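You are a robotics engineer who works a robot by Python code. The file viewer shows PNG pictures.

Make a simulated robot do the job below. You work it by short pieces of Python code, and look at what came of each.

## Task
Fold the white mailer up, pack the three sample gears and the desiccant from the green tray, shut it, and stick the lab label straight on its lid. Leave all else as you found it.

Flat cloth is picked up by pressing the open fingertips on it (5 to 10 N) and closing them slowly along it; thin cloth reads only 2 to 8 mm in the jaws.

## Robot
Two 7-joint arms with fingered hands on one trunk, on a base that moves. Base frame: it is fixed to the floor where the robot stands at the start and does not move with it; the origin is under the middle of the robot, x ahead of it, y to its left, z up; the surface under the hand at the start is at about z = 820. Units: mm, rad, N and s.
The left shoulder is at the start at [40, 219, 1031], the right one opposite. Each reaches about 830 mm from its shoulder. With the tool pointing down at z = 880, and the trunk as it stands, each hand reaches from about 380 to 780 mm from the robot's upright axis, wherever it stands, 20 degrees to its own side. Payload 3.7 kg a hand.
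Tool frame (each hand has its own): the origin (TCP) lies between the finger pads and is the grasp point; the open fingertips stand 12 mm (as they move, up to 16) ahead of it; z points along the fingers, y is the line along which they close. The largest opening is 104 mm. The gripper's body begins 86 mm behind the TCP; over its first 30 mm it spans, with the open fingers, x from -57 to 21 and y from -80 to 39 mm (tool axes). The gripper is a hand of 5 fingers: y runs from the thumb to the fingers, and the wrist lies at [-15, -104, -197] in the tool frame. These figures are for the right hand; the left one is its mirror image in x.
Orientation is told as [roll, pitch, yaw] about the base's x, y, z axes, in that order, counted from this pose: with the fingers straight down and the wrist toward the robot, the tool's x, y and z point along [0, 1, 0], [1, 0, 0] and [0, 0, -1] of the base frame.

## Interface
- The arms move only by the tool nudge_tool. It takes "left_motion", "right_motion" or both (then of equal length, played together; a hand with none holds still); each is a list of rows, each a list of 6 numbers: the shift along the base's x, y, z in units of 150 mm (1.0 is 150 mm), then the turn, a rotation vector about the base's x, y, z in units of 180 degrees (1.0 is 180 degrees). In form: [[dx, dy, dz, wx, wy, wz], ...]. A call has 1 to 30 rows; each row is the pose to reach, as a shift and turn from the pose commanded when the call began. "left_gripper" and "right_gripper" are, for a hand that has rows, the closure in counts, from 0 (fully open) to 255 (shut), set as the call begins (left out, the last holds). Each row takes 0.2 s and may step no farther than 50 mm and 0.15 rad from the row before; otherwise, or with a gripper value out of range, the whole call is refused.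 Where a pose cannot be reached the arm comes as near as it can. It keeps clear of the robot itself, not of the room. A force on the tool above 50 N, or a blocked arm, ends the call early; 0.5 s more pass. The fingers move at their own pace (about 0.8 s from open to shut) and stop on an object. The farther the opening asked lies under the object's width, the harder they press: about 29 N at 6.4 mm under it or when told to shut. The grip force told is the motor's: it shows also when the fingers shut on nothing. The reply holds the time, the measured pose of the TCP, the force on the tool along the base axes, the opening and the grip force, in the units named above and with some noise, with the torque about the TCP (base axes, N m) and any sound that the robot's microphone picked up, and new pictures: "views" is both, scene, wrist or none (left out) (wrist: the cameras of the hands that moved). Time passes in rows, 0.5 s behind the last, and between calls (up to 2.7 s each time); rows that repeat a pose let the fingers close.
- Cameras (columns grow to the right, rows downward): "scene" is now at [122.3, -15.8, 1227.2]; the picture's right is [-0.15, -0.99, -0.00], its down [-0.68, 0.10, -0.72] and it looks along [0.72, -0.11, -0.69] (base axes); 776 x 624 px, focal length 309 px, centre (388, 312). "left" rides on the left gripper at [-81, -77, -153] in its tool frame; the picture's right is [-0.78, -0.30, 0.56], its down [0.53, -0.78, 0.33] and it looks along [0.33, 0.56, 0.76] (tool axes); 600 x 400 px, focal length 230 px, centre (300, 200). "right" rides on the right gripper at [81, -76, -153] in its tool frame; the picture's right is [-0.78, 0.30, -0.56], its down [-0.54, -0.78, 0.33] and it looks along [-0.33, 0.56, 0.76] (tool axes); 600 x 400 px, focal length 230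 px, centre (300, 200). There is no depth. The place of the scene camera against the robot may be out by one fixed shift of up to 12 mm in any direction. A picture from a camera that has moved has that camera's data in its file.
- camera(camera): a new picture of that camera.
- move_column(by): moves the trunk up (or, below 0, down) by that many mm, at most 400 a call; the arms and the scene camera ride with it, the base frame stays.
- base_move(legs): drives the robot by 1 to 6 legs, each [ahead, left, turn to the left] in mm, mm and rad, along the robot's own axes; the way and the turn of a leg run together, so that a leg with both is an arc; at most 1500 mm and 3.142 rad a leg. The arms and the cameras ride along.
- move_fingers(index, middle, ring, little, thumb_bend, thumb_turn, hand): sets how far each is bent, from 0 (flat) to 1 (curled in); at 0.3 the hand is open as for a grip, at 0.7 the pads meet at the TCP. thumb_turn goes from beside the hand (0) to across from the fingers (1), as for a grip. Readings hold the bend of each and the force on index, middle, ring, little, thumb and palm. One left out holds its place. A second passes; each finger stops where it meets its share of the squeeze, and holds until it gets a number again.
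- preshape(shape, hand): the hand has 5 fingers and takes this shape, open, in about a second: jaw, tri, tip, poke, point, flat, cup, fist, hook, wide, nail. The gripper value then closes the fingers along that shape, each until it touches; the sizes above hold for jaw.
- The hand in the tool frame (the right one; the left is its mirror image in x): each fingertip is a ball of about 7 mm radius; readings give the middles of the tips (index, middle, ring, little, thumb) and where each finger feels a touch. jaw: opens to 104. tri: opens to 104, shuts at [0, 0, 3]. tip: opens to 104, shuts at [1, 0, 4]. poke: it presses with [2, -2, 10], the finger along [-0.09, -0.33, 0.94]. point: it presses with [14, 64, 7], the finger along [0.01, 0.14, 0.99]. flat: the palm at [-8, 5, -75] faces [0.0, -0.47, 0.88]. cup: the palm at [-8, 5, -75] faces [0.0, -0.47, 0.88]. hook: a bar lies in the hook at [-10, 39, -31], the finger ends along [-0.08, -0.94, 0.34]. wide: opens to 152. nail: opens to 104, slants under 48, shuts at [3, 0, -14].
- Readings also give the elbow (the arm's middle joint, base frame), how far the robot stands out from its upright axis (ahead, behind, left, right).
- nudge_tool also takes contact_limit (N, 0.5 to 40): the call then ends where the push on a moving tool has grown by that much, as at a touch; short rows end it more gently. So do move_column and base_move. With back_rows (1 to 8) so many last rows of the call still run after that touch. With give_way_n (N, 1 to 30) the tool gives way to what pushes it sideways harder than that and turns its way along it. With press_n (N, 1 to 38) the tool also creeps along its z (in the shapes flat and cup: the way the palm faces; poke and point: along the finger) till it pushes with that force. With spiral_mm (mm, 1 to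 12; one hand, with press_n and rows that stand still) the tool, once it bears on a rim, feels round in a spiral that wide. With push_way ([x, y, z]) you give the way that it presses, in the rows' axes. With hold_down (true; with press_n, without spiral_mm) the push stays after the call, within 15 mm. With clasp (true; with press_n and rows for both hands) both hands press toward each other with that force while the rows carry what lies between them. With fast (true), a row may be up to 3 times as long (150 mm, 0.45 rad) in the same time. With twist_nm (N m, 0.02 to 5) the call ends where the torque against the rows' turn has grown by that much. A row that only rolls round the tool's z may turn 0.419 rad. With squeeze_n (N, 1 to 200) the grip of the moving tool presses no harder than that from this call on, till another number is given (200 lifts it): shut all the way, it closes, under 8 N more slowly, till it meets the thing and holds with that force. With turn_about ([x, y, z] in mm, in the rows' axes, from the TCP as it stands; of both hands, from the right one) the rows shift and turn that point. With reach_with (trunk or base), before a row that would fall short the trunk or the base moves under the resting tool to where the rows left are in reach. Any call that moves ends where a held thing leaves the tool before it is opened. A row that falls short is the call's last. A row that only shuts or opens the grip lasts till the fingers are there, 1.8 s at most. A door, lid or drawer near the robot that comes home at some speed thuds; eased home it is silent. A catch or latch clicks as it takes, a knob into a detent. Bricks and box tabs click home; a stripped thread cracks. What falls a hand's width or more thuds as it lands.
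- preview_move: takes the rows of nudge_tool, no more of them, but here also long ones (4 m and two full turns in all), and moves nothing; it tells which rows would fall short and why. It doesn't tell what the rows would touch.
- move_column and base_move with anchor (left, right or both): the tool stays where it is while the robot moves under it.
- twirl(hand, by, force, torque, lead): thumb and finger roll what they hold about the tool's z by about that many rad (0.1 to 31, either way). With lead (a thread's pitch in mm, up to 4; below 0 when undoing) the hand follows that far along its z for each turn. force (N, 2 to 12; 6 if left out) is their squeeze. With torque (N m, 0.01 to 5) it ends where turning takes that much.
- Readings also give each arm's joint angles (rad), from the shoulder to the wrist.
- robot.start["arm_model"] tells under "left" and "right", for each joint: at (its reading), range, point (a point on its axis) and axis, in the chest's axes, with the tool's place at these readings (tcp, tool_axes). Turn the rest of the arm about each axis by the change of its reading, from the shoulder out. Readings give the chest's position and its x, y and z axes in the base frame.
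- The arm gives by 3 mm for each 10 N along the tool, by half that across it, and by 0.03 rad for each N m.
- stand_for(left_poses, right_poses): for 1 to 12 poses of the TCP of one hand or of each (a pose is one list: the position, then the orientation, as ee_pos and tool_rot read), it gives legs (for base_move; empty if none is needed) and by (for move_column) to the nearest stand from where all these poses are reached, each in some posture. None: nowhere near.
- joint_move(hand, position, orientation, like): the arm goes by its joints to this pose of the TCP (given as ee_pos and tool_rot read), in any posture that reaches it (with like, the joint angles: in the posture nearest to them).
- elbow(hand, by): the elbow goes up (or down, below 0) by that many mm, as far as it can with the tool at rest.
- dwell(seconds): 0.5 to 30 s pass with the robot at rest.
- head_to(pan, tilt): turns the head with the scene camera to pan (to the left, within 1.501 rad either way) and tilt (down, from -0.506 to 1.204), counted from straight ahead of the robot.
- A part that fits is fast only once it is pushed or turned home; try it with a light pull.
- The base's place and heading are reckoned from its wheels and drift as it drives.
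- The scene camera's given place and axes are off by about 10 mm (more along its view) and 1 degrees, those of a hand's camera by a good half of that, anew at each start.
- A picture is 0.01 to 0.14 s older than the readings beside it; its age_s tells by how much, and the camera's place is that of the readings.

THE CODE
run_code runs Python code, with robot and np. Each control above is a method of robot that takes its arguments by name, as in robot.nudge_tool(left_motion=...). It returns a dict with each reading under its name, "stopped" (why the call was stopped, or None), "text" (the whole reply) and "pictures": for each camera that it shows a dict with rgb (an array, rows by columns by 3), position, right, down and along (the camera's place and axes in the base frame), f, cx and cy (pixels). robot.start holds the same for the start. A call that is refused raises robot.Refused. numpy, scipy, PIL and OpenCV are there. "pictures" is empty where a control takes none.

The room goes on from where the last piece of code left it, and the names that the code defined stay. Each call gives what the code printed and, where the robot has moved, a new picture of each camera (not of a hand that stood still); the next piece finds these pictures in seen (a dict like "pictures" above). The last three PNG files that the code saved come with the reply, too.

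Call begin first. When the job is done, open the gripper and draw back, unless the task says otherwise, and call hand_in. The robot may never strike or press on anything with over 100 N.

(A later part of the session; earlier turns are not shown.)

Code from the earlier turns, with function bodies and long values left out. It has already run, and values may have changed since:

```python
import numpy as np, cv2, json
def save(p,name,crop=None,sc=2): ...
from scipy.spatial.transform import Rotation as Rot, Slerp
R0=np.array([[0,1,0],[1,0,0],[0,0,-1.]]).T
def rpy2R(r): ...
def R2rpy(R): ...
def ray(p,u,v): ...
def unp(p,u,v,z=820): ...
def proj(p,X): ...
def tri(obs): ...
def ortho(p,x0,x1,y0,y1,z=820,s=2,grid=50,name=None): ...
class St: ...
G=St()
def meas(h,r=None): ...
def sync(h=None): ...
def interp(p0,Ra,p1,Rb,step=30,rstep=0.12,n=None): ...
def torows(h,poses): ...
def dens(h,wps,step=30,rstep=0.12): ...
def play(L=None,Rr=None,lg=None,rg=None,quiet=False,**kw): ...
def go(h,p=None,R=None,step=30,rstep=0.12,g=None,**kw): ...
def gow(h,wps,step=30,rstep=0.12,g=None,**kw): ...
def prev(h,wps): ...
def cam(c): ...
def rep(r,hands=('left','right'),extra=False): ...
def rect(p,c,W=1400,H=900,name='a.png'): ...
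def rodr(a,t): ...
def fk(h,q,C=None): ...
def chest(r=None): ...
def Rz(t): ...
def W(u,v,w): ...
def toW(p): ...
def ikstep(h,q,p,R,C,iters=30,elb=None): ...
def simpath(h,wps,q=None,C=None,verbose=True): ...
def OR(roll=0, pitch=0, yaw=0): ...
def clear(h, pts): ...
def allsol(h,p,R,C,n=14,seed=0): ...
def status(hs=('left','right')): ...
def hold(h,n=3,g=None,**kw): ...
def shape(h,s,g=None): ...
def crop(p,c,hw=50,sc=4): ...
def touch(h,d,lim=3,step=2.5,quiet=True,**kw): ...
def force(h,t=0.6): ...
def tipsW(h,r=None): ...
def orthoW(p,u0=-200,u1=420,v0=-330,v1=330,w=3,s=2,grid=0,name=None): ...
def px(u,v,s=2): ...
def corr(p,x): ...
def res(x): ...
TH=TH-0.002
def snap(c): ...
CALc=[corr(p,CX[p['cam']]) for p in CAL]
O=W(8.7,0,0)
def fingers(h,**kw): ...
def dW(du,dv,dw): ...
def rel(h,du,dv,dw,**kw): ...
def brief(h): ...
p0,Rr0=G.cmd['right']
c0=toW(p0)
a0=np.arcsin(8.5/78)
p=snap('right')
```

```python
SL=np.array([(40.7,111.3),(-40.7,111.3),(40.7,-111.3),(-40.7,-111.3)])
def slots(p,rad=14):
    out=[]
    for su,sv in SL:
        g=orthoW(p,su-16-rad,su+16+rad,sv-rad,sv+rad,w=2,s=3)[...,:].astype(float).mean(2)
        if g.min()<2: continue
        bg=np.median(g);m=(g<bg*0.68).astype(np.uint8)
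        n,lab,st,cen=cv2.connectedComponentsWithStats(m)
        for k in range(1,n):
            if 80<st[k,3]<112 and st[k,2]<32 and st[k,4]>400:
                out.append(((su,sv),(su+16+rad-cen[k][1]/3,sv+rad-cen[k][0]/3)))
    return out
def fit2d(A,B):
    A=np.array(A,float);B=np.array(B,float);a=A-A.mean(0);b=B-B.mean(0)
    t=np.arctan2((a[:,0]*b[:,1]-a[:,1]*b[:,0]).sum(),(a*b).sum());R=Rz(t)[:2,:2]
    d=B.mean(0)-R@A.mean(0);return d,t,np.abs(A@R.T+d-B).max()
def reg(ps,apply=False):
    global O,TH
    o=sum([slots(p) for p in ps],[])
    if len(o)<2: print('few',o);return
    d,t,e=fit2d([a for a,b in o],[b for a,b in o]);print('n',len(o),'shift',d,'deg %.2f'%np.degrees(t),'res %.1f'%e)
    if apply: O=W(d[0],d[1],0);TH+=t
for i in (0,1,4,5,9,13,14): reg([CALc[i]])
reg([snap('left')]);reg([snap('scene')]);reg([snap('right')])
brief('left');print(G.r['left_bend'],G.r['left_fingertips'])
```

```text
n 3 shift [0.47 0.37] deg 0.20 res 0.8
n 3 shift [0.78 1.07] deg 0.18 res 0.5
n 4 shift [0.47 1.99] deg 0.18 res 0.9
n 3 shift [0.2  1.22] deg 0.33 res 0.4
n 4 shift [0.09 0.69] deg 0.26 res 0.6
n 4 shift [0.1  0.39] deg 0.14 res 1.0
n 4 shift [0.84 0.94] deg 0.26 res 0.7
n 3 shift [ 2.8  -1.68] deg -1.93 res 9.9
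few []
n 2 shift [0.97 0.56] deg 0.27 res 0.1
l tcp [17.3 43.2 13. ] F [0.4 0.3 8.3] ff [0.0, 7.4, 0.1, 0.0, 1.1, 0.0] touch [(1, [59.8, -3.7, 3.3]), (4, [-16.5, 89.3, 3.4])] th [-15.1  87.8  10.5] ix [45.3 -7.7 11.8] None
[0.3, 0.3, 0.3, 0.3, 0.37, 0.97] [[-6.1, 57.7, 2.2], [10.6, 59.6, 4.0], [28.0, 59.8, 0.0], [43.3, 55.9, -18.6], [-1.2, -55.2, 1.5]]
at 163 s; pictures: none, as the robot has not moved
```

```python
O=W(0.5,0.9,0);TH+=np.radians(0.22)
def ORl(yaw,pitch=0,roll=0):
    # yaw about vertical, then pitch about the hand's own left axis (neg = fingers forward/up), roll about its forward axis
    return Rz(TH)@Rot.from_euler('ZYX',[yaw,pitch,roll],degrees=True).as_matrix()@R0
def at(tipW,R,off): return W(*tipW)-R@np.array(off,float)
go('right',W(-150,-90,80),quiet=True)
rel('left',0,0,6,quiet=True);hold('left',4,0,quiet=True)
go('left',W(10,35,17),ORl(-55,-1.5),quiet=True)
hold('left',12,press_n=14,hold_down=True,quiet=True);brief('left')
shape('right','nail',0);hold('right',4,0,quiet=True);fingers('right',index=0.93);hold('right',4,quiet=True)
th=np.array(G.r['right_fingertips'][4]);print(G.r['right_fingertips'])
Rp=ORl(0,-5)
go('right',at((-172,-50,25),Rp,th),Rp,quiet=True);status()
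touch('right',(0,0,-25),2.5,1.2);brief('right')
rel('right',0,0,-1,quiet=True);hold('right',3,quiet=True);brief('right')
rel('right',4,0,0,step=1,quiet=True);hold('right',3,quiet=True);brief('right')
```

```text
l tcp [ 9.8 35.8 12.6] F [-1.7  3.1 12.7] ff [0.0, 8.2, 0.1, 0.0, 4.5, 0.1] touch [(1, [53.4, -10.2, 4.1]), (4, [-24.4, 84.0, 3.3])] th [-25.1  85.    9.1] ix [ 38.2 -14.8  12. ] None
right nail 0 w 103.8 tips [[0.3, 58.1, 1.6], [-8.9, -3.9, -47.1], [-25.3, -7.0, -55.7], [-36.0, -8.1, -61.7], [0.0, -58.9, 2.0]] bend [0.3, 0.93, 0.95, 0.96, 0.3, 0.97]
right tips [[5.5, 3.9, 2.6], [-8.9, -3.9, -47.1], [-25.3, -7.0, -55.7], [-36.0, -8.1, -61.7], [0.0, -58.9, 2.0]] bend [0.71, 0.93, 0.95, 0.96, 0.33, 0.98] None
[[4.0, -12.2, -10.0], [-8.9, -3.9, -47.1], [-25.3, -7.0, -55.7], [-36.0, -8.1, -61.7], [0.0, -58.9, 2.0]]
left tcp [10.1 35.5 12.3] rpy [  0.3  -1.7 -54.8] elbow [-271.  300.  132.] wrist [-43. 134. 208.] clr 66 q [ 0.78  0.53 -0.73  1.61  1.06 -1.23 -0.28]
right tcp [-114.4  -50.1   32.1] rpy [-0.3 -5.1 -0.1] elbow [-177. -347.  260.] wrist [-237.  -62.  219.] clr 142 q [ 1.4   0.24 -1.77  2.07 -2.54  1.67 -1.27]
t=182 STOP: stopped in row 18 (right hand): the force on the tool changed by as much as was asked; the commanded pose now lies on the row's line, as far along as the tool got
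  R p=[351.6, -329.0, 833.5] rpy=[-0.004, -0.09, -0.088] F=[0.7, 0.1, 0.3] w=50.8 ff=[0.0, 0.1, 0.0, 0.1, 1.5, 0.0]
  * left_still pressing with: 14
  * left_touch: [None, [8.7, 62.3, 11.7], None, None, [-2.5, -63.8, 7.5]]
  * right_touch: [None, None, None, None, [0.1, -59.7, 7.9]]
  * stopped in row 18 (right hand): the force on the tool changed by as much as was asked; the commanded pose now lies on the row's line, as far along as the tool got
r tcp [-114.5  -50.2   13.5] F [0.7 0.2 0.3] ff [0.0, 0.1, 0.0, 0.1, 1.5, 0.0] touch [(4, [-173.3, -49.9, 0.3])] th [-174.2  -50.2    6.8] ix [-131.4  -45.8   57.7] stopped in row 18 (right hand): the force on the tool changed by as mu
r tcp [-114.6  -50.5   13.2] F [0.4 0.2 1.9] ff [0.0, 0.1, 0.0, 0.1, 2.1, 0.1] touch [(4, [-173.3, -49.5, -0.1])] th [-173.9  -50.3    7. ] ix [-131.3  -46.1   57.5] None
r tcp [-111.7  -49.4   13.6] F [-1.2  0.   1.9] ff [0.0, 0.1, 0.1, 0.0, 2.0, 0.0] touch [(4, [-173.7, -50.5, 1.3])] th [-173.9  -49.7    6.7] ix [-128.4  -45.1   57.9] None
at 186 s; pictures: scene, right, left
```

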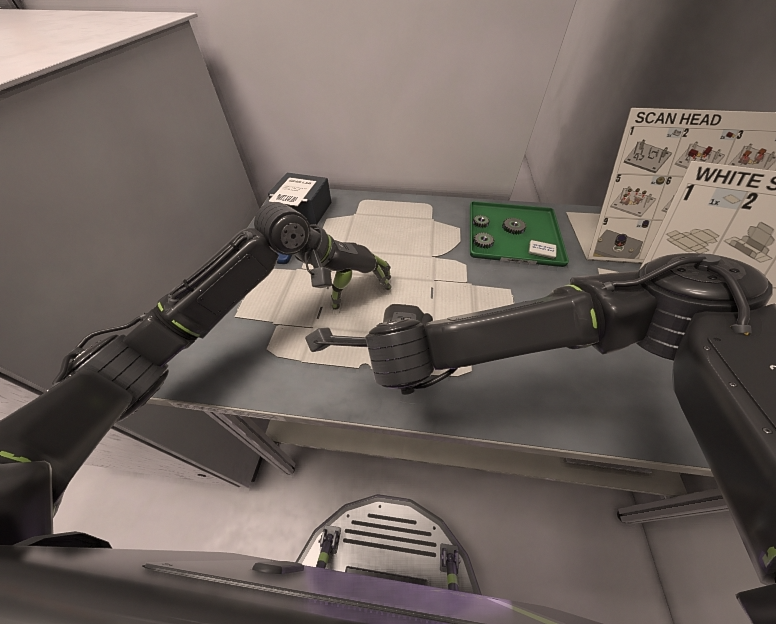

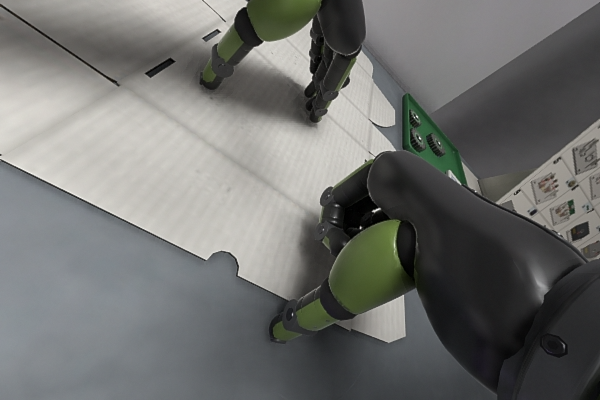

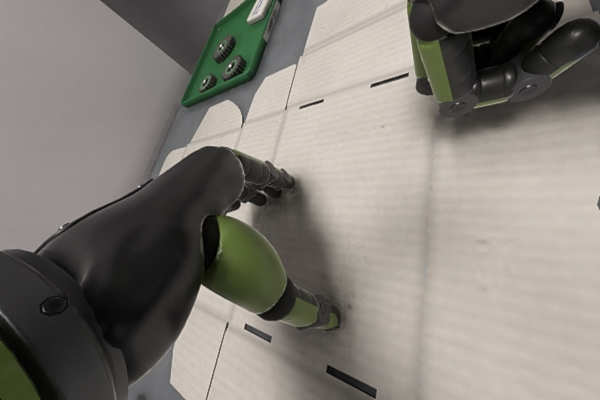

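```python
rel('right',0,0,1.3,quiet=True);hold('right',3,quiet=True);brief('right')
rel('right',7,0,0,step=2,quiet=True);hold('right',3,quiet=True);brief('right')
for i in range(7):
    rel('right',2,0,0,step=1,quiet=True);hold('right',3,quiet=True);brief('right')
    if abs(G.r['right_mean force'][0])>6:break
print(G.r['right_fingertips'],G.r['right_bend'])
```

```text
r tcp [-109.1  -50.6   13.8] F [-0.5  0.   1.2] ff [0.2, 0.0, 0.0, 0.0, 1.2, 0.1] touch [(4, [-169.2, -50.5, -0.1])] th [-169.4  -50.7    6.8] ix [-125.9  -46.3   58. ] None
r tcp [-102.2  -49.5   12.9] F [-0.3 -0.1  0.9] ff [0.1, 0.1, 0.1, 0.0, 1.0, 0.0] touch [(4, [-161.9, -49.4, -0.6])] th [-162.5  -49.6    5.9] ix [-119.1  -45.2   57.1] None
r tcp [-101.   -49.4   14.3] F [-0.9 -0.6  1.1] ff [0.0, 0.0, 0.0, 0.0, 1.5, 0.0] touch [(4, [-162.4, -50.5, 0.7])] th [-161.9  -50.9    8.3] ix [-117.9  -45.1   58.5] None
r tcp [-99.4 -50.6  12.6] F [-1.2  0.2  1.1] ff [0.0, 0.0, 0.1, 0.0, 2.0, 0.0] touch [(4, [-159.0, -50.0, 0.5])] th [-160.1  -49.8    6.4] ix [-116.3  -46.3   56.8] None
r tcp [-95.5 -49.1  13.8] F [-2.1 -0.2  0.9] ff [0.1, 0.0, 0.1, 0.0, 2.3, 0.0] touch [(4, [-153.6, -49.1, 3.6])] th [-159.3  -48.7    8.1] ix [-112.4  -44.7   58. ] None
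r tcp [-95.8 -49.6  14.8] F [-2.1 -0.6  0.7] ff [0.0, 0.0, 0.1, 0.0, 2.1, 0.0] touch [(4, [-154.1, -49.1, 4.5])] th [-159.6  -49.2    9.1] ix [-112.6  -45.3   59. ] None
r tcp [-93.9 -51.2  14.3] F [-3.   0.1  1.5] ff [0.0, 0.1, 0.0, 0.0, 3.1, 0.0] touch [(4, [-154.2, -50.8, 3.4])] th [-158.   -50.5    9.1] ix [-110.6  -46.9   58.6] None
r tcp [-91.1 -50.2  14.8] F [-1.9 -0.6  2.6] ff [0.0, 0.0, 0.0, 0.0, 2.9, 0.1] touch [(4, [-154.3, -50.4, 2.9])] th [-155.   -49.9    9.8] ix [-107.7  -45.9   59.1] None
r tcp [-89.1 -50.3  14.2] F [-1.2 -0.3  2.7] ff [0.1, 0.0, 0.0, 0.0, 2.8, 0.0] touch [(4, [-152.9, -51.5, 3.0])] th [-152.6  -51.3    8.5] ix [-105.7  -46.    58.5] None
[[4.1, -12.8, -45.6], [-8.9, -3.9, -47.1], [-25.3, -7.0, -55.7], [-36.0, -8.1, -61.7], [-1.1, -63.7, 0.3]] [0.93, 0.93, 0.95, 0.96, 0.3, 0.99]
at 202 s; pictures: scene, right
```

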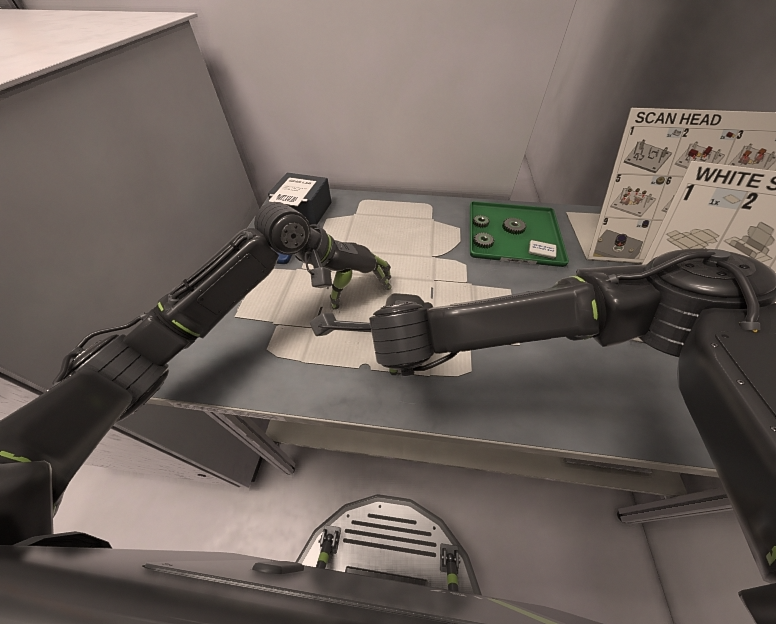

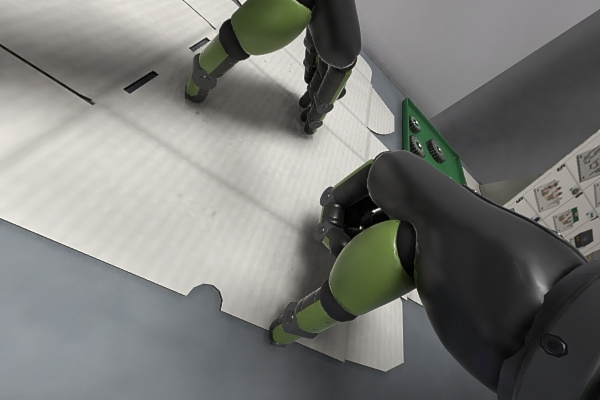

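```python
rel('right',-20,0,25,quiet=True)
shape('right','nail',140);hold('right',4,quiet=True);fingers('right',index=0.0);hold('right',6,quiet=True)
th=np.array(G.r['right_fingertips'][4]);print(G.r['right_fingertips'])
Rp=ORl(0,0)
go('right',at((-170,-35,18),Rp,th),Rp,quiet=True)
touch('right',(0,0,-20),2.5,1.2);brief('right')
def mf(h,n=3):
    hold(h,n,quiet=True);return np.array(G.r[h+'_mean force'])@Rz(TH)
def seat(h,target=1.5,k=0.5):
    for i in range(6):
        f=mf(h)[2]
        if abs(f-target)<0.6:break
        rel(h,0,0,np.clip((f-target)*k,-1,1),quiet=True)
    brief(h)
seat('right')
rel('right',7,0,0,step=1.5,quiet=True);seat('right')
for i in range(8):
    rel('right',1.5,0,0,step=1,quiet=True);f=mf('right');brief('right')
    if f[0]<-6.5:break
```

```text
right nail 140 w 47.0 tips [[1.5, 30.7, -13.0], [-8.9, -3.9, -47.1], [-25.3, -7.0, -55.7], [-36.0, -8.1, -61.7], [0.9, -31.1, -14.9]] bend [0.61, 0.93, 0.95, 0.96, 0.39, 1.0]
right tips [[8.7, 57.1, -8.1], [-8.9, -3.9, -47.1], [-25.3, -7.0, -55.7], [-36.0, -8.1, -61.7], [0.9, -31.1, -14.9]] bend [0.36, 0.93, 0.95, 0.96, 0.39, 1.0] None
[[10.9, 95.0, -23.0], [-8.9, -3.9, -47.1], [-25.3, -7.0, -55.7], [-36.0, -8.1, -61.7], [0.9, -31.1, -14.9]]
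t=216 STOP: stopped in row 9 (right hand): the force on the tool changed by as much as was asked; the commanded pose now lies on the row's line, as far along as the tool got
  R p=[329.0, -311.3, 815.2] rpy=[0.002, -0.002, -0.09] F=[0.7, -0.4, -0.8] w=113.4 ff=[0.1, 0.0, 0.0, 0.0, 0.0, 0.0]
  * left_still pressing with: 14
  * left_touch: [None, [9.5, 62.5, 11.0], None, None, [-3.9, -64.1, 8.1]]
  * stopped in row 9 (right hand): the force on the tool changed by as much as was asked; the commanded pose now lies on the row's line, as far along as the tool got
r tcp [-138.5  -34.5   -4.8] F [ 0.7 -0.3 -0.8] ff [0.1, 0.0, 0.0, 0.0, 0.0, 0.0] touch [] th [-169.7  -33.4   10. ] ix [-43.1 -24.3  19.4] stopped in row 9 (right hand): the force on the tool changed by as muc
r tcp [-138.5  -34.2   -5.1] F [-0.5 -0.   1.5] ff [0.1, 0.0, 0.0, 0.0, 2.0, 0.1] touch [(4, [-164.9, -36.8, 0.8])] th [-169.7  -34.3    9.8] ix [-43.1 -24.   19.1] None
r tcp [-131.3  -36.2   -6. ] F [-0.8  0.1  2. ] ff [0.0, 0.0, 0.0, 0.1, 2.3, 0.1] touch [(4, [-157.4, -38.6, 0.3])] th [-162.4  -35.     9.3] ix [-35.9 -26.   18.2] None
r tcp [-128.9  -35.8   -7. ] F [-0.9 -0.5  2.4] ff [0.0, 0.0, 0.0, 0.1, 2.2, 0.0] touch [(4, [-154.8, -38.6, -1.5])] th [-160.   -34.6    8.3] ix [-33.5 -25.6  17.2] None
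r tcp [-128.5  -35.9   -5.5] F [-1.3  0.4  2.4] ff [0.0, 0.0, 0.1, 0.0, 2.7, 0.0] touch [(4, [-154.0, -37.3, 1.6])] th [-159.7  -35.2    8.5] ix [-33.1 -25.7  18.7] None
r tcp [-126.8  -36.1   -6.1] F [-2.8  0.2  2.8] ff [0.0, 0.0, 0.1, 0.1, 4.3, 0.0] touch [(4, [-154.3, -36.7, 1.0])] th [-160.   -35.2    7.5] ix [-31.3 -25.6  17.7] None
r tcp [-126.6  -35.9   -6.2] F [-3.6 -0.   4.7] ff [0.1, 0.0, 0.0, 0.1, 5.9, 0.0] touch [(4, [-153.8, -35.9, 0.8])] th [-159.8  -35.1    7.5] ix [-31.1 -25.1  17.4] None
r tcp [-127.   -36.2   -5.4] F [-5.8 -0.7  5.5] ff [0.1, 0.0, 0.0, 0.1, 8.5, 0.1] touch [(4, [-153.3, -37.9, 2.0])] th [-160.1  -35.5    8.4] ix [-31.4 -25.4  17.9] None
r tcp [-126.5  -35.6   -4.8] F [-7.6 -0.5  5.3] ff [0.0, 0.0, 0.1, 0.0, 9.9, 0.0] touch [(4, [-154.6, -37.1, 2.8])] th [-159.5  -34.2    9.6] ix [-30.9 -24.9  18.5] None
at 229 s; pictures: scene, right
```

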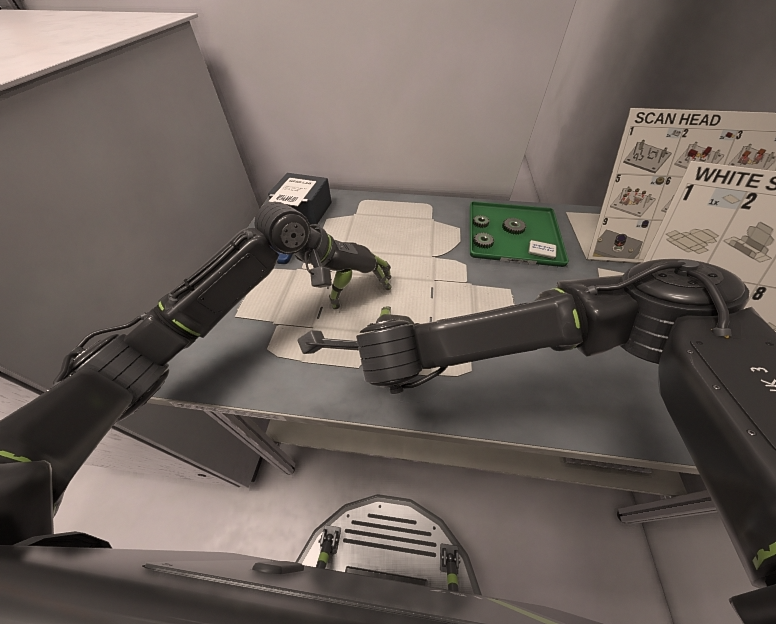

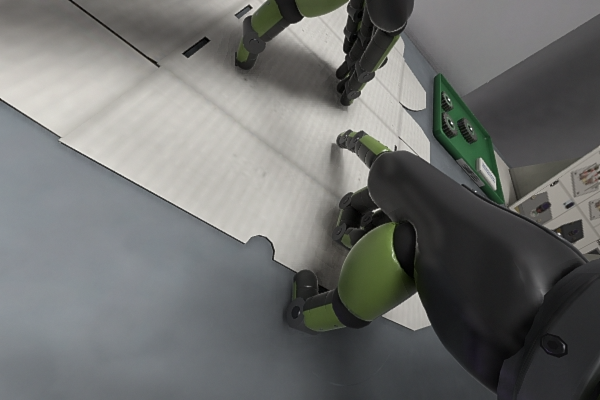

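```python
def arc_lift(h,dirv,L,a_end,push=7,da=1.5,a0=0,k=0.6,verbose=True,rot=0.0,off=None):
    # dirv: horizontal unit (u,v) from the edge toward the hinge
    d=np.array([dirv[0],dirv[1],0.]);up=np.array([0,0,1.]);a=a0;lost=0;corr_=0
    while a<a_end:
        st=da if a<8 else 2*da
        a1=a+st;am=np.radians((a+a1)/2)
        al=d*np.cos(am)-up*np.sin(am);n=d*np.sin(am)+up*np.cos(am)
        mv=n*L*np.radians(st)+al*corr_
        p,R=G.cmd[h]
        if rot:
            Q=Rot.from_rotvec(dW(*np.cross(up,d))*np.radians(st*rot)).as_matrix();tip=p+R@off
            go(h,tip+dW(*mv)-Q@R@off,Q@R,step=1.5,quiet=True)
        else: go(h,p+dW(*mv),R,step=1.5,quiet=True)
        a=a1;f=mf(h,3);fa=-f@al;fn=-f@n
        corr_=np.clip((push-fa)*k,-1.5,1.5)
        if verbose:print('a %.1f along %.1f norm %.1f'%(a,fa,fn),toW(meas(h)[0]).round(1),G.r[h+'_finger forces'])
        if fa<1: print('lost');break
    return a
a=arc_lift('right',(1,0),77,40,push=7.5,a0=-2)
brief('right');brief('left')
```

```text
a -0.5 along 7.0 norm -1.8 [-126.3  -36.5   -3.8] [0.0, 0.0, 0.1, 0.0, 7.5, 0.1]
a 1.0 along 6.8 norm -0.0 [-125.7  -36.9   -5.2] [0.1, 0.0, 0.0, 0.0, 7.1, 0.1]
a 2.5 along 6.8 norm 0.8 [-124.1  -35.4   -2.5] [0.0, 0.0, 0.0, 0.0, 7.5, 0.0]
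a 4.0 along 7.2 norm 1.4 [-124.5  -36.5   -0.8] [0.0, 0.0, 0.1, 0.0, 7.4, 0.0]
a 5.5 along 8.1 norm 1.6 [-124.2  -36.3    1.1] [0.0, 0.0, 0.0, 0.0, 8.5, 0.1]
a 7.0 along 7.2 norm 1.8 [-124.3  -35.6    2.9] [0.0, 0.0, 0.0, 0.0, 7.3, 0.0]
a 8.5 along 6.2 norm 2.1 [-124.   -35.9    6.2] [0.0, 0.1, 0.0, 0.0, 6.6, 0.0]
a 11.5 along 8.1 norm 2.5 [-121.3  -35.7   10. ] [0.0, 0.1, 0.1, 0.1, 8.4, 0.0]
a 14.5 along 7.8 norm 3.2 [-122.2  -35.6   14. ] [0.0, 0.0, 0.1, 0.0, 8.2, 0.0]
a 17.5 along 0.1 norm -0.1 [-118.2  -35.5   19.9] [0.0, 0.0, 0.0, 0.1, 0.1, 0.1]
lost
r tcp [-118.2  -35.5   19.9] F [-0.1 -0.   0.1] ff [0.0, 0.0, 0.0, 0.1, 0.1, 0.1] touch [] th [-149.1  -35.3   34.4] ix [-22.7 -24.8  43.7] None
l tcp [10.1 35.7 11.7] F [ 1.6 -0.1 13.2] ff [0.0, 10.0, 0.1, 0.0, 3.8, 0.0] touch [(1, [53.3, -9.8, 1.7]), (4, [-28.9, 84.5, 2.0])] th [-23.8  81.6   8.6] ix [ 38.5 -14.9  11.2] None
at 247 s; pictures: scene, right
```

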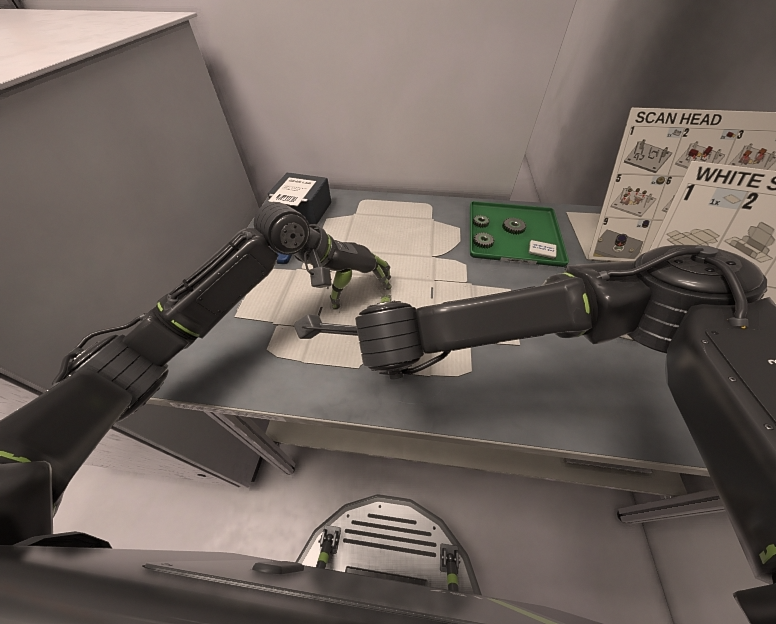

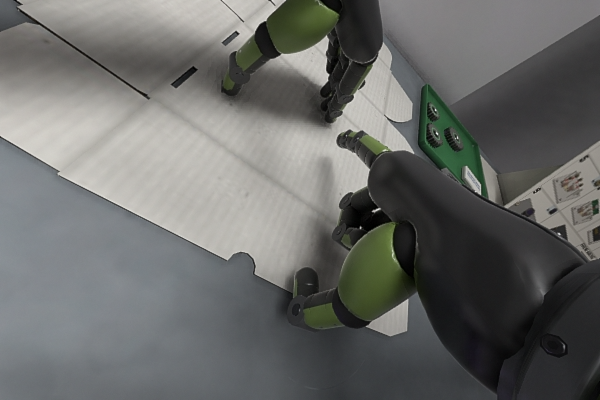

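```python
go('right',W(-100,-260,140),ORl(20,-10),quiet=True)
rel('left',0,0,5,quiet=True);hold('left',4,0,quiet=True)
hold('left',8,press_n=6,quiet=True);brief('left')
p,R=G.cmd['left']
go('left',p+dW(-30,0,0),R,step=3,press_n=6,quiet=True);brief('left')
ps=snap('scene');orthoW(ps,-300,400,-330,330,s=1.5,grid=50,name='a.png')
Pr=robot.head_to(pan=-1.5,tilt=0.7)['pictures']['scene'];G.r=robot.head_to(pan=0.12,tilt=0.9)
save(Pr,'b.png',None,1)
```

```text
l tcp [ 8.5 34.4 12.3] F [1.3 0.8 6.4] ff [0.1, 5.1, 0.0, 0.0, 0.5, 0.1] touch [(1, [51.2, -10.3, 1.8]), (4, [-25.8, 84.4, 1.8])] th [-25.6  82.4   9.5] ix [ 36.8 -16.3  11.5] None
l tcp [-21.   33.9  12.9] F [ 1.9 -0.   6.7] ff [0.0, 4.9, 0.1, 0.0, 1.7, 0.0] touch [(1, [21.3, -10.8, 3.3]), (4, [-56.6, 81.7, 3.6])] th [-54.5  80.5   9.6] ix [  7.1 -16.9  12.2] None
at 264 s; pictures: scene, right, left, a.png, b.png
```

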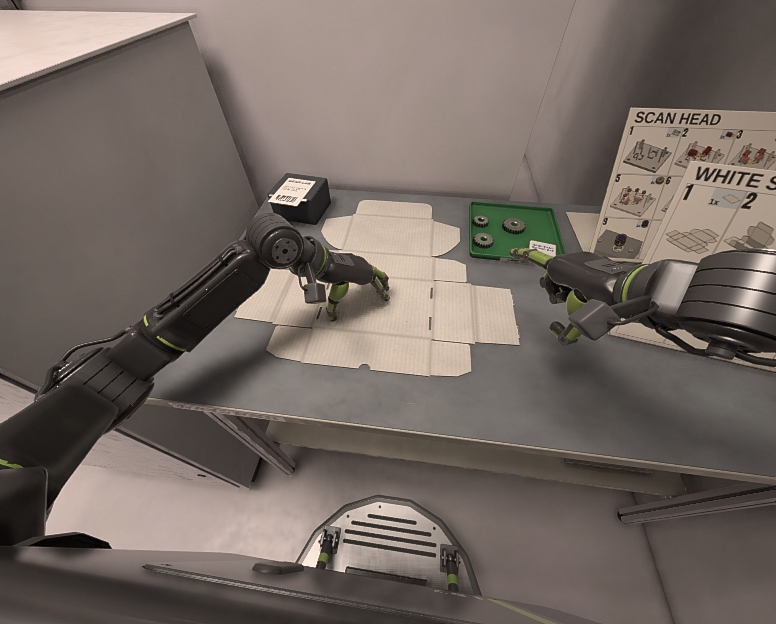

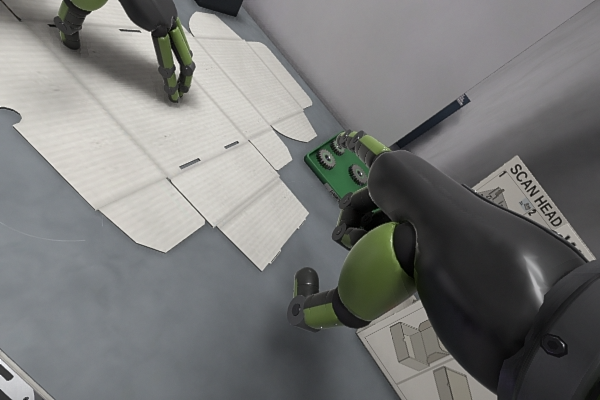

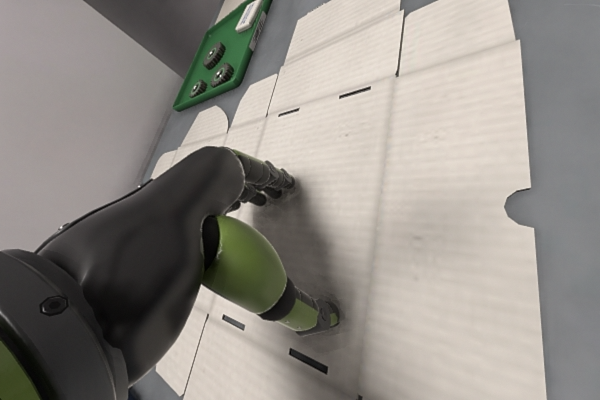

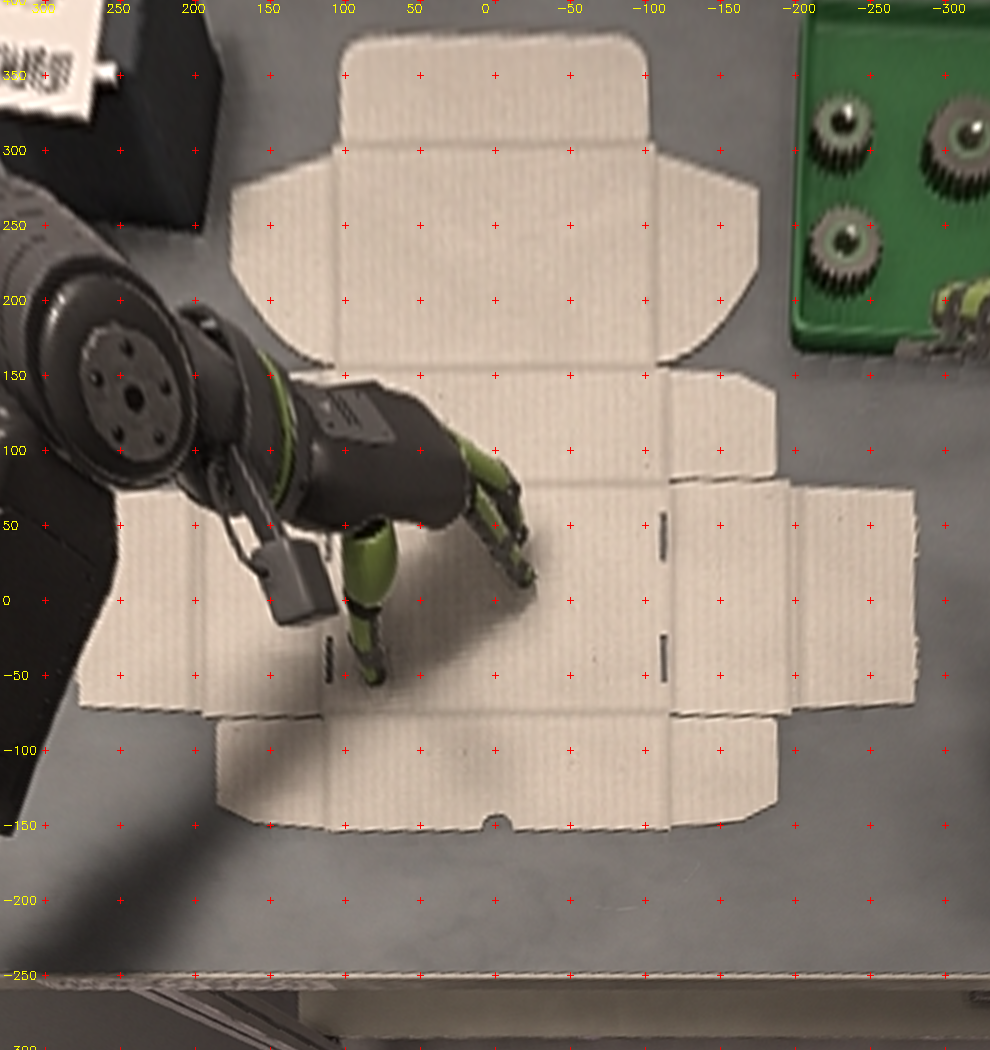

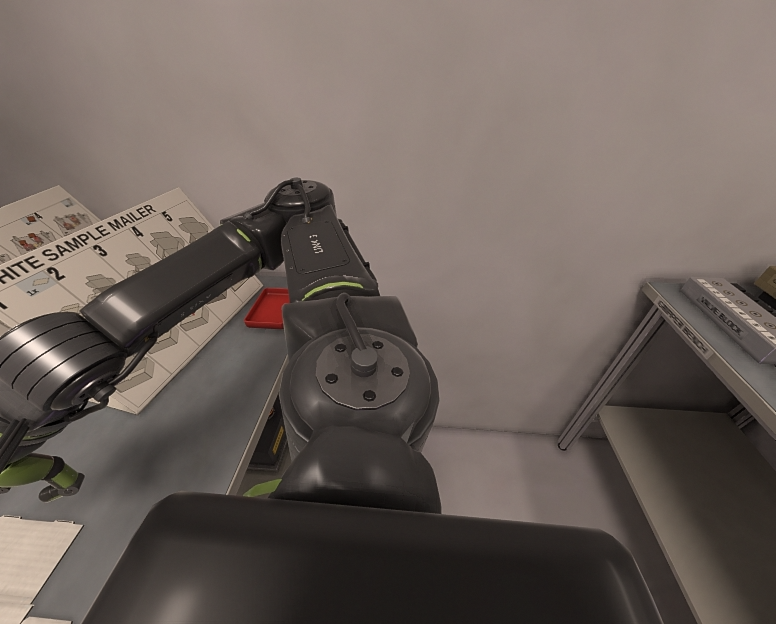

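```python
print('rear bench',toW(unp(Pr,643,281)),toW(unp(Pr,776,395)),toW(unp(Pr,563,448,0)),G.r['stands out'],toW(chest()[0]))
shape('right','flat');hold('right',5,quiet=True);print(G.r['right_fingertips'],G.r['right_bend'])
tp=np.array(G.r['right_fingertips'][1]);Rp=ORl(30,10)
go('right',at((-150,-260,40),Rp,tp),Rp,quiet=True);print(tipsW('right'));status(['right'])
```

```text
rear bench [-1197.59  -989.1      0.  ] [-1237.82  -591.62     0.  ] [-1221.03  -885.27  -820.  ] [577.0, 359.0, 461.0, 577.0] [-519.79  -70.12  318.7 ]
right flat None w 95.9 tips [[10.7, 95.4, -24.0], [-10.5, 99.7, -12.7], [-31.8, 90.9, -18.2], [-55.5, 66.1, -28.7], [46.2, 52.3, -46.3]] bend [0.01, 0.05, 0.06, 0.14, 0.72, 0.26]
[[10.7, 95.4, -24.0], [-11.2, 106.8, -18.8], [-31.7, 97.0, -24.3], [-55.5, 74.9, -36.0], [41.1, 57.4, -47.2]] [0.01, 0.0, 0.0, 0.0, 0.32, 0.0]
!! right off by 94.2
[[ -89.65 -232.89  112.11]
 [ -70.03 -247.88  106.88]
 [ -70.17 -270.59  112.41]
 [ -80.02 -301.51  124.18]
 [-137.93 -223.09  134.93]]
right tcp [-171.5 -283.2   88.4] rpy [-0.   0.2 25.2] elbow [-396. -596.  318.] wrist [-261. -340.  286.] clr 222 q [ 1.63  1.37 -1.78  2.51 -2.17  1.   -2.27]
at 270 s; pictures: scene, right
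```

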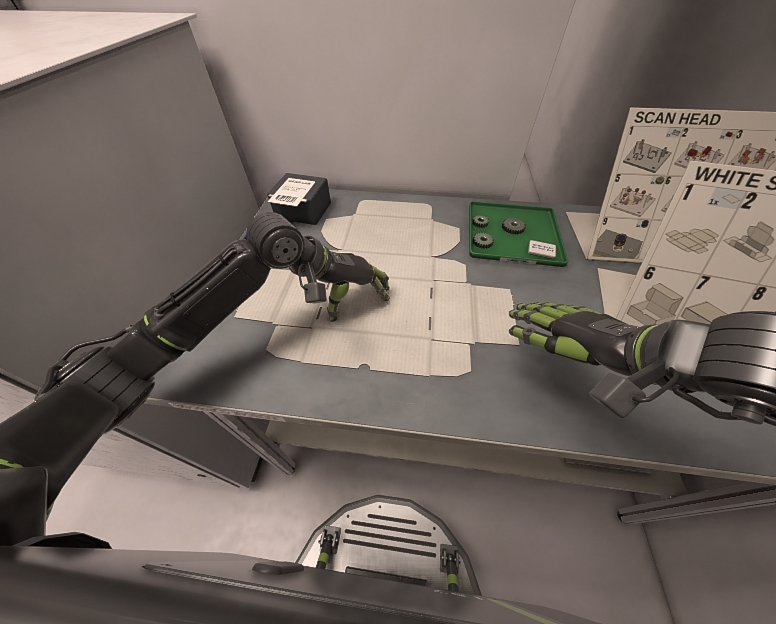

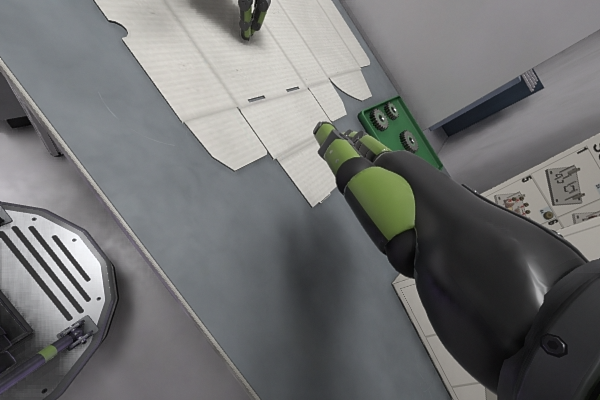

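```python
sync('right')
class Abort(Exception): pass
def check(h,poses,minclr=0):
    C=chest();q=np.array(G.r[h+'_joint angles']);worst=0;clr=1e9
    p_,R_=fk(h,q,C)[:2];dp=p_-meas(h)[0]
    c0=clear(h,fk(h,q,C)[2])
    idx=list(range(0,len(poses),max(1,len(poses)//20)))+[len(poses)-1]
    for i in idx:
        p,R=poses[i]
        q,e1,e2,pts=ikstep(h,q,p+dp,R,C);worst=max(worst,e1+100*e2);clr=min(clr,clear(h,pts))
    if worst>4 or clr<min(minclr,c0-3): raise Abort('%s reach err %.0f clr %.0f q=%s elbow=%s'%(h,worst,clr,q,toW(pts[3])))
def gow(h,wps,step=30,rstep=0.12,g=None,chk=True,**kw):
    ps=dens(h,wps,step,rstep)
    if chk and (np.linalg.norm(ps[-1][0]-G.cmd[h][0])>8 or len(ps)>4): check(h,ps)
    return play(L=ps,lg=g,**kw) if h=='left' else play(Rr=ps,rg=g,**kw)
def play(L=None,Rr=None,lg=None,rg=None,quiet=True,**kw):
    P={k:list(v) for k,v in (('left',L),('right',Rr)) if v is not None}
    n=max(len(v) for v in P.values())
    for v in P.values(): v+= [v[-1]]*(n-len(v))
    for i in range(0,n,30):
        a=dict(kw)
        for h,v in P.items(): a[h+'_motion']=torows(h,v[i:i+30])
        if i==0:
            if lg is not None: a['left_gripper']=lg
            if rg is not None: a['right_gripper']=rg
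        r=robot.nudge_tool(**a); G.r=r; notes(r);bad=False
        for h,v in P.items():
            G.cmd[h]=v[i:i+30][-1]
            if r['stopped'] or 'press_n' in kw or 'give_way_n' in kw: sync(h)
            else:
                e=np.linalg.norm(meas(h)[0]-G.cmd[h][0])
                if e>12: sync(h);bad='!! %s off by %.1f'%(h,e)
        if bad: raise Abort(bad)
        if r['stopped']:
            if 'as much as was asked' not in r['stopped']: print('STOP',r['stopped'])
            break
    return r
BORING=('joints allow','stops so far','_touch','mean force','still pressing','stopped in','mean torque')
def notes(r):
    for k in r:
        if k not in robot.start and not any(b in k for b in BORING): print('   ***',k,r[k])
rel('left',0,0,60);go('left',W(-30,130,150),ORl(-35,-10))
Rp=ORl(20,8);print(Rp.T@np.array([0,0,-1]))
go('right',at((40,-30,30),Rp,tp),Rp);print(tipsW('right'))
touch('right',(0,0,-30),3,1.5);hold('right',8,press_n=5,push_way=[0,0,-1]);brief('right')
p,R=G.cmd['right'];go('right',p+dW(-25,0,0),R,step=3,press_n=5,push_way=[0,0,-1]);brief('right')
status();reg([snap('scene'),snap('left')])
```

```text
Traceback (most recent call last):
  File "code39", line 43, in <module>
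    rel('left',0,0,60);go('left',W(-30,130,150),ORl(-35,-10))
                       ~~^^^^^^^^^^^^^^^^^^^^^^^^^^^^^^^^^^^^
  File "code4", line 57, in go
    return gow(h,[(p,R)],step,rstep,g,**kw)
  File "code39", line 15, in gow
    if chk and (np.linalg.norm(ps[-1][0]-G.cmd[h][0])>8 or len(ps)>4): check(h,ps)
                                                                       ~~~~~^^^^^^
  File "code39", line 12, in check
    if worst>4 or clr<min(minclr,c0-3): raise Abort('%s reach err %.0f clr %.0f q=%s elbow=%s'%(h,worst,clr,q,toW(pts[3])))
                                        ^^^^^^^^^^^^^^^^^^^^^^^^^^^^^^^^^^^^^^^^^^^^^^^^^^^^^^^^^^^^^^^^^^^^^^^^^^^^^^^^^^^
Abort: left reach err 0 clr -15 q=[ 0.73  0.86 -0.43  2.04  1.11 -1.35  0.15] elbow=[-322.35  382.43  171.04]
at 273 s; pictures: scene, left
```

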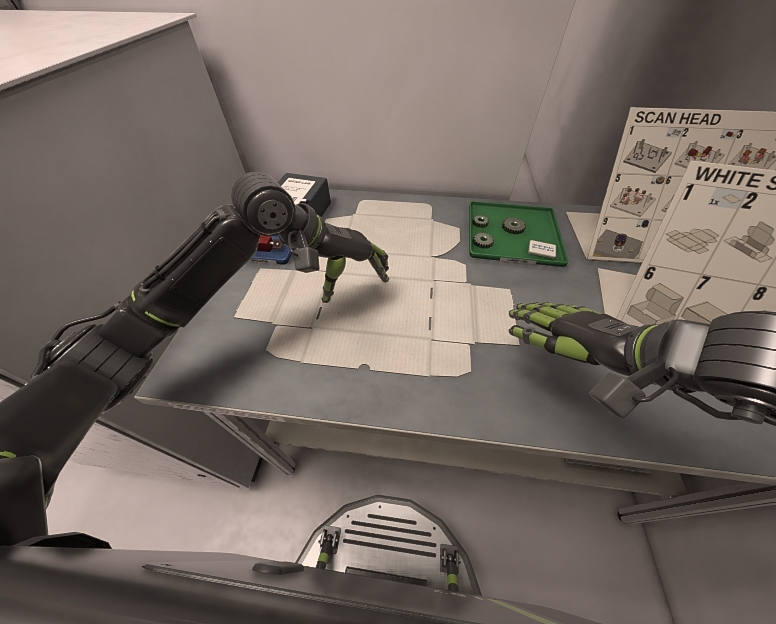

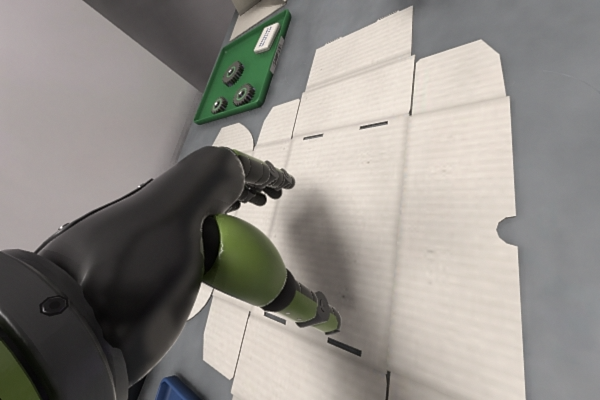

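```python
OT=O.copy();THT=TH
def toT(p): return (np.asarray(p,float)-OT)@Rz(THT)
def T(u,v,w): return OT+Rz(THT)@np.array([u,v,w],float)
OBST=[([-308,430,-900],[445,1200,390]),([-252,-1000,-60],[445,392,0]),([-20,-900,0],[400,-478,270]),([445,-1000,-900],[900,1000,2000])]
def clear(h,pts):
    out=1e9
    for a,b,rad in((pts[1],pts[3],62),(pts[3],pts[5],55)):
        for t in np.linspace(0,1,8):
            x=toT(a+(b-a)*t)
            for lo,hi in OBST:
                out=min(out,np.linalg.norm(np.maximum(0,np.maximum(np.array(lo)-x,x-np.array(hi))))-rad)
    return out
def drive(a,l,t=0):
    r=robot.base_move(legs=[[a,l,t]]);G.r=r;notes(r);sync();print('chest',toT(chest()[0]),r['robot x, y, heading'],r['stopped'])
rel('left',0,0,40)
drive(-90,0)
go('left',W(-110,150,150),ORl(-35,-10))
reg([snap('scene'),snap('left'),snap('right')],True)
Rp=ORl(20,8)
go('right',at((20,-30,30),Rp,tp),Rp);print(tipsW('right'))
touch('right',(0,0,-30),3,1.5);hold('right',8,press_n=5,push_way=[0,0,-1]);brief('right')
p,R=G.cmd['right'];go('right',p+dW(-25,0,0),R,step=3,press_n=5,push_way=[0,0,-1]);brief('right')
status();reg([snap('scene'),snap('left')])
```

```text
chest [-610.9   -70.37  319.  ] [-146.1, -303.0, -0.085] None
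n 10 shift [ 2.25 -0.73] deg 0.57 res 2.5
[[  1.87 -15.27  36.31]
 [ 19.29 -32.27  29.66]
 [ 17.89 -54.57  36.55]
 [  6.97 -83.8   51.32]
 [-42.09   0.14  64.2 ]]
r tcp [-85.1 -57.4   0.8] F [-0.1 -0.   3.8] ff [0.1, 5.0, 0.0, 0.0, 0.0, 0.0] touch [(1, [20.8, -30.4, 2.9])] th [-41.4   1.3  40.2] ix [  3.  -13.9  12.9] None
r tcp [-108.   -57.4    0. ] F [ 2.6 -0.2  5.5] ff [0.2, 5.7, 0.0, 0.0, 0.0, 0.0] touch [(1, [-3.0, -30.8, 2.1])] th [-64.6   1.2  39.7] ix [-20.  -14.1  12.6] None
left tcp [-110.1  155.9  150.1] rpy [ -0.1 -10.  -35.6] elbow [-416.  394.  173.] wrist [-214.  248.  327.] clr 41 q [ 0.72  0.88 -0.4   1.99  1.16 -1.33  0.07]
right tcp [-108.   -57.4    0. ] rpy [-0.3  6.7 19.9] elbow [-276. -368.  277.] wrist [-180.  -97.  210.] clr 155 q [ 1.44  0.32 -1.75  1.62 -2.2   1.09 -2.01]
n 4 shift [-1.1   0.17] deg -0.48 res 0.6
at 289 s; pictures: scene, right, left
```

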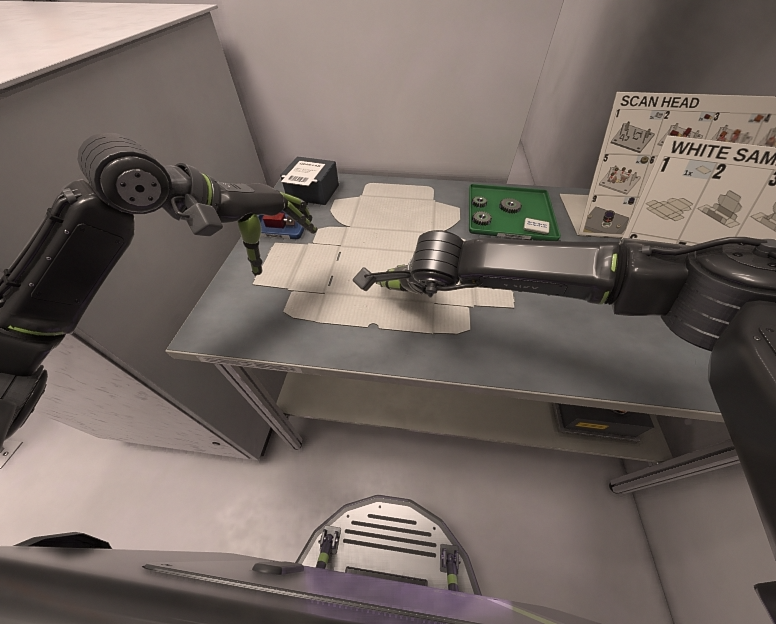

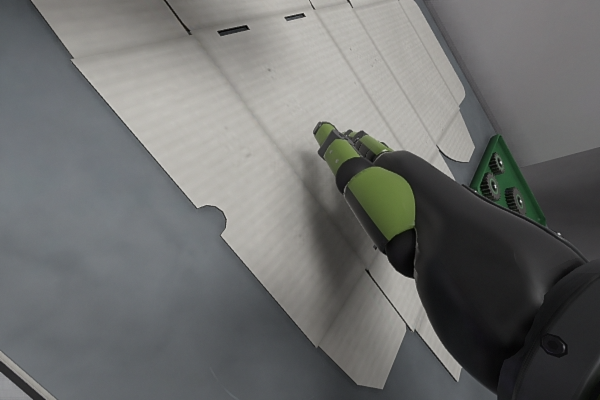

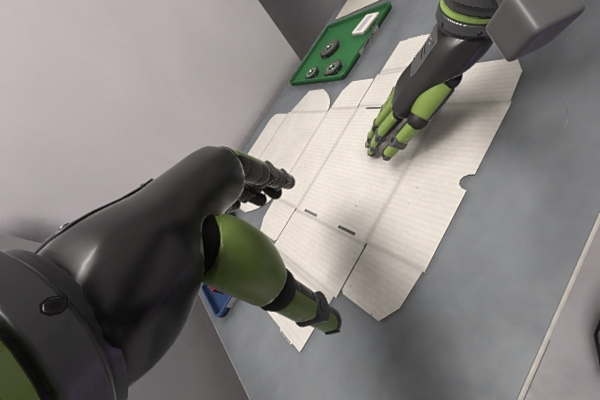

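```python
rel('right',0,0,60)
reg([snap('left'),snap('scene')],True)
for h in('left','right'):
    shape(h,'point');hold(h,5)
    print(G.r[h+'_fingertips'])
tl=np.array(G.r['left_fingertips'][0]);tr=np.array(G.r['right_fingertips'][0])
RL=ORl(-8,-8);RR=ORl(15,-8)
go('right',at((168,-152,30),RR,tr),RR);go('left',at((168,152,40),RL,tl),RL);status()
print(tipsW('left'),tipsW('right'))
```

```text
n 6 shift [-1.27 -0.16] deg -0.52 res 1.2
left point None w 0.0 tips [[-14.2, 66.9, -1.8], [10.0, -6.0, -54.2], [25.2, -10.9, -56.7], [37.3, -10.0, -61.2], [-16.9, 38.0, -26.3]] bend [0.25, 0.98, 0.96, 0.96, 0.95, 0.52]
[[-13.8, 62.4, -0.4], [9.3, -6.6, -57.9], [25.2, -10.3, -62.9], [36.3, -9.8, -66.8], [-16.5, 30.7, -27.2]]
right point None w 0.2 tips [[13.1, 63.9, -0.4], [-10.2, -7.1, -54.9], [-24.6, -10.4, -58.6], [-38.8, -10.9, -61.3], [18.1, 33.4, -26.8]] bend [0.27, 0.98, 0.98, 0.96, 0.94, 0.59]
[[12.5, 62.2, -0.8], [-9.6, -6.5, -57.5], [-24.6, -9.4, -63.3], [-37.3, -10.0, -67.0], [18.4, 31.0, -27.5]]
left tcp [108.2 177.3  29.5] rpy [-0.1 -8.  -8. ] elbow [-310.  260.  173.] wrist [-21. 210. 213.] clr 109 q [ 1.01  0.39 -0.61  0.95  0.65 -0.97  0.1 ]
right tcp [ 108.9 -180.8   18.1] rpy [-0.1 -6.6 15.1] elbow [-269. -359.  262.] wrist [ -11. -226.  204.] clr 149 q [ 1.4   0.28 -1.64  0.82 -1.94  0.65 -2.67]
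[[167.43 155.05  38.57]
 [ 95.08 188.6   85.91]
 [ 92.97 204.95  90.32]
 [ 94.47 215.96  94.23]
 [132.3  157.28  60.72]] [[ 165.23 -152.63   26.08]
 [  98.74 -193.38   74.47]
 [  99.21 -208.78   79.91]
 [ 101.52 -221.31   83.53]
 [ 130.78 -155.78   48.98]]
at 300 s; pictures: scene, right, left
```

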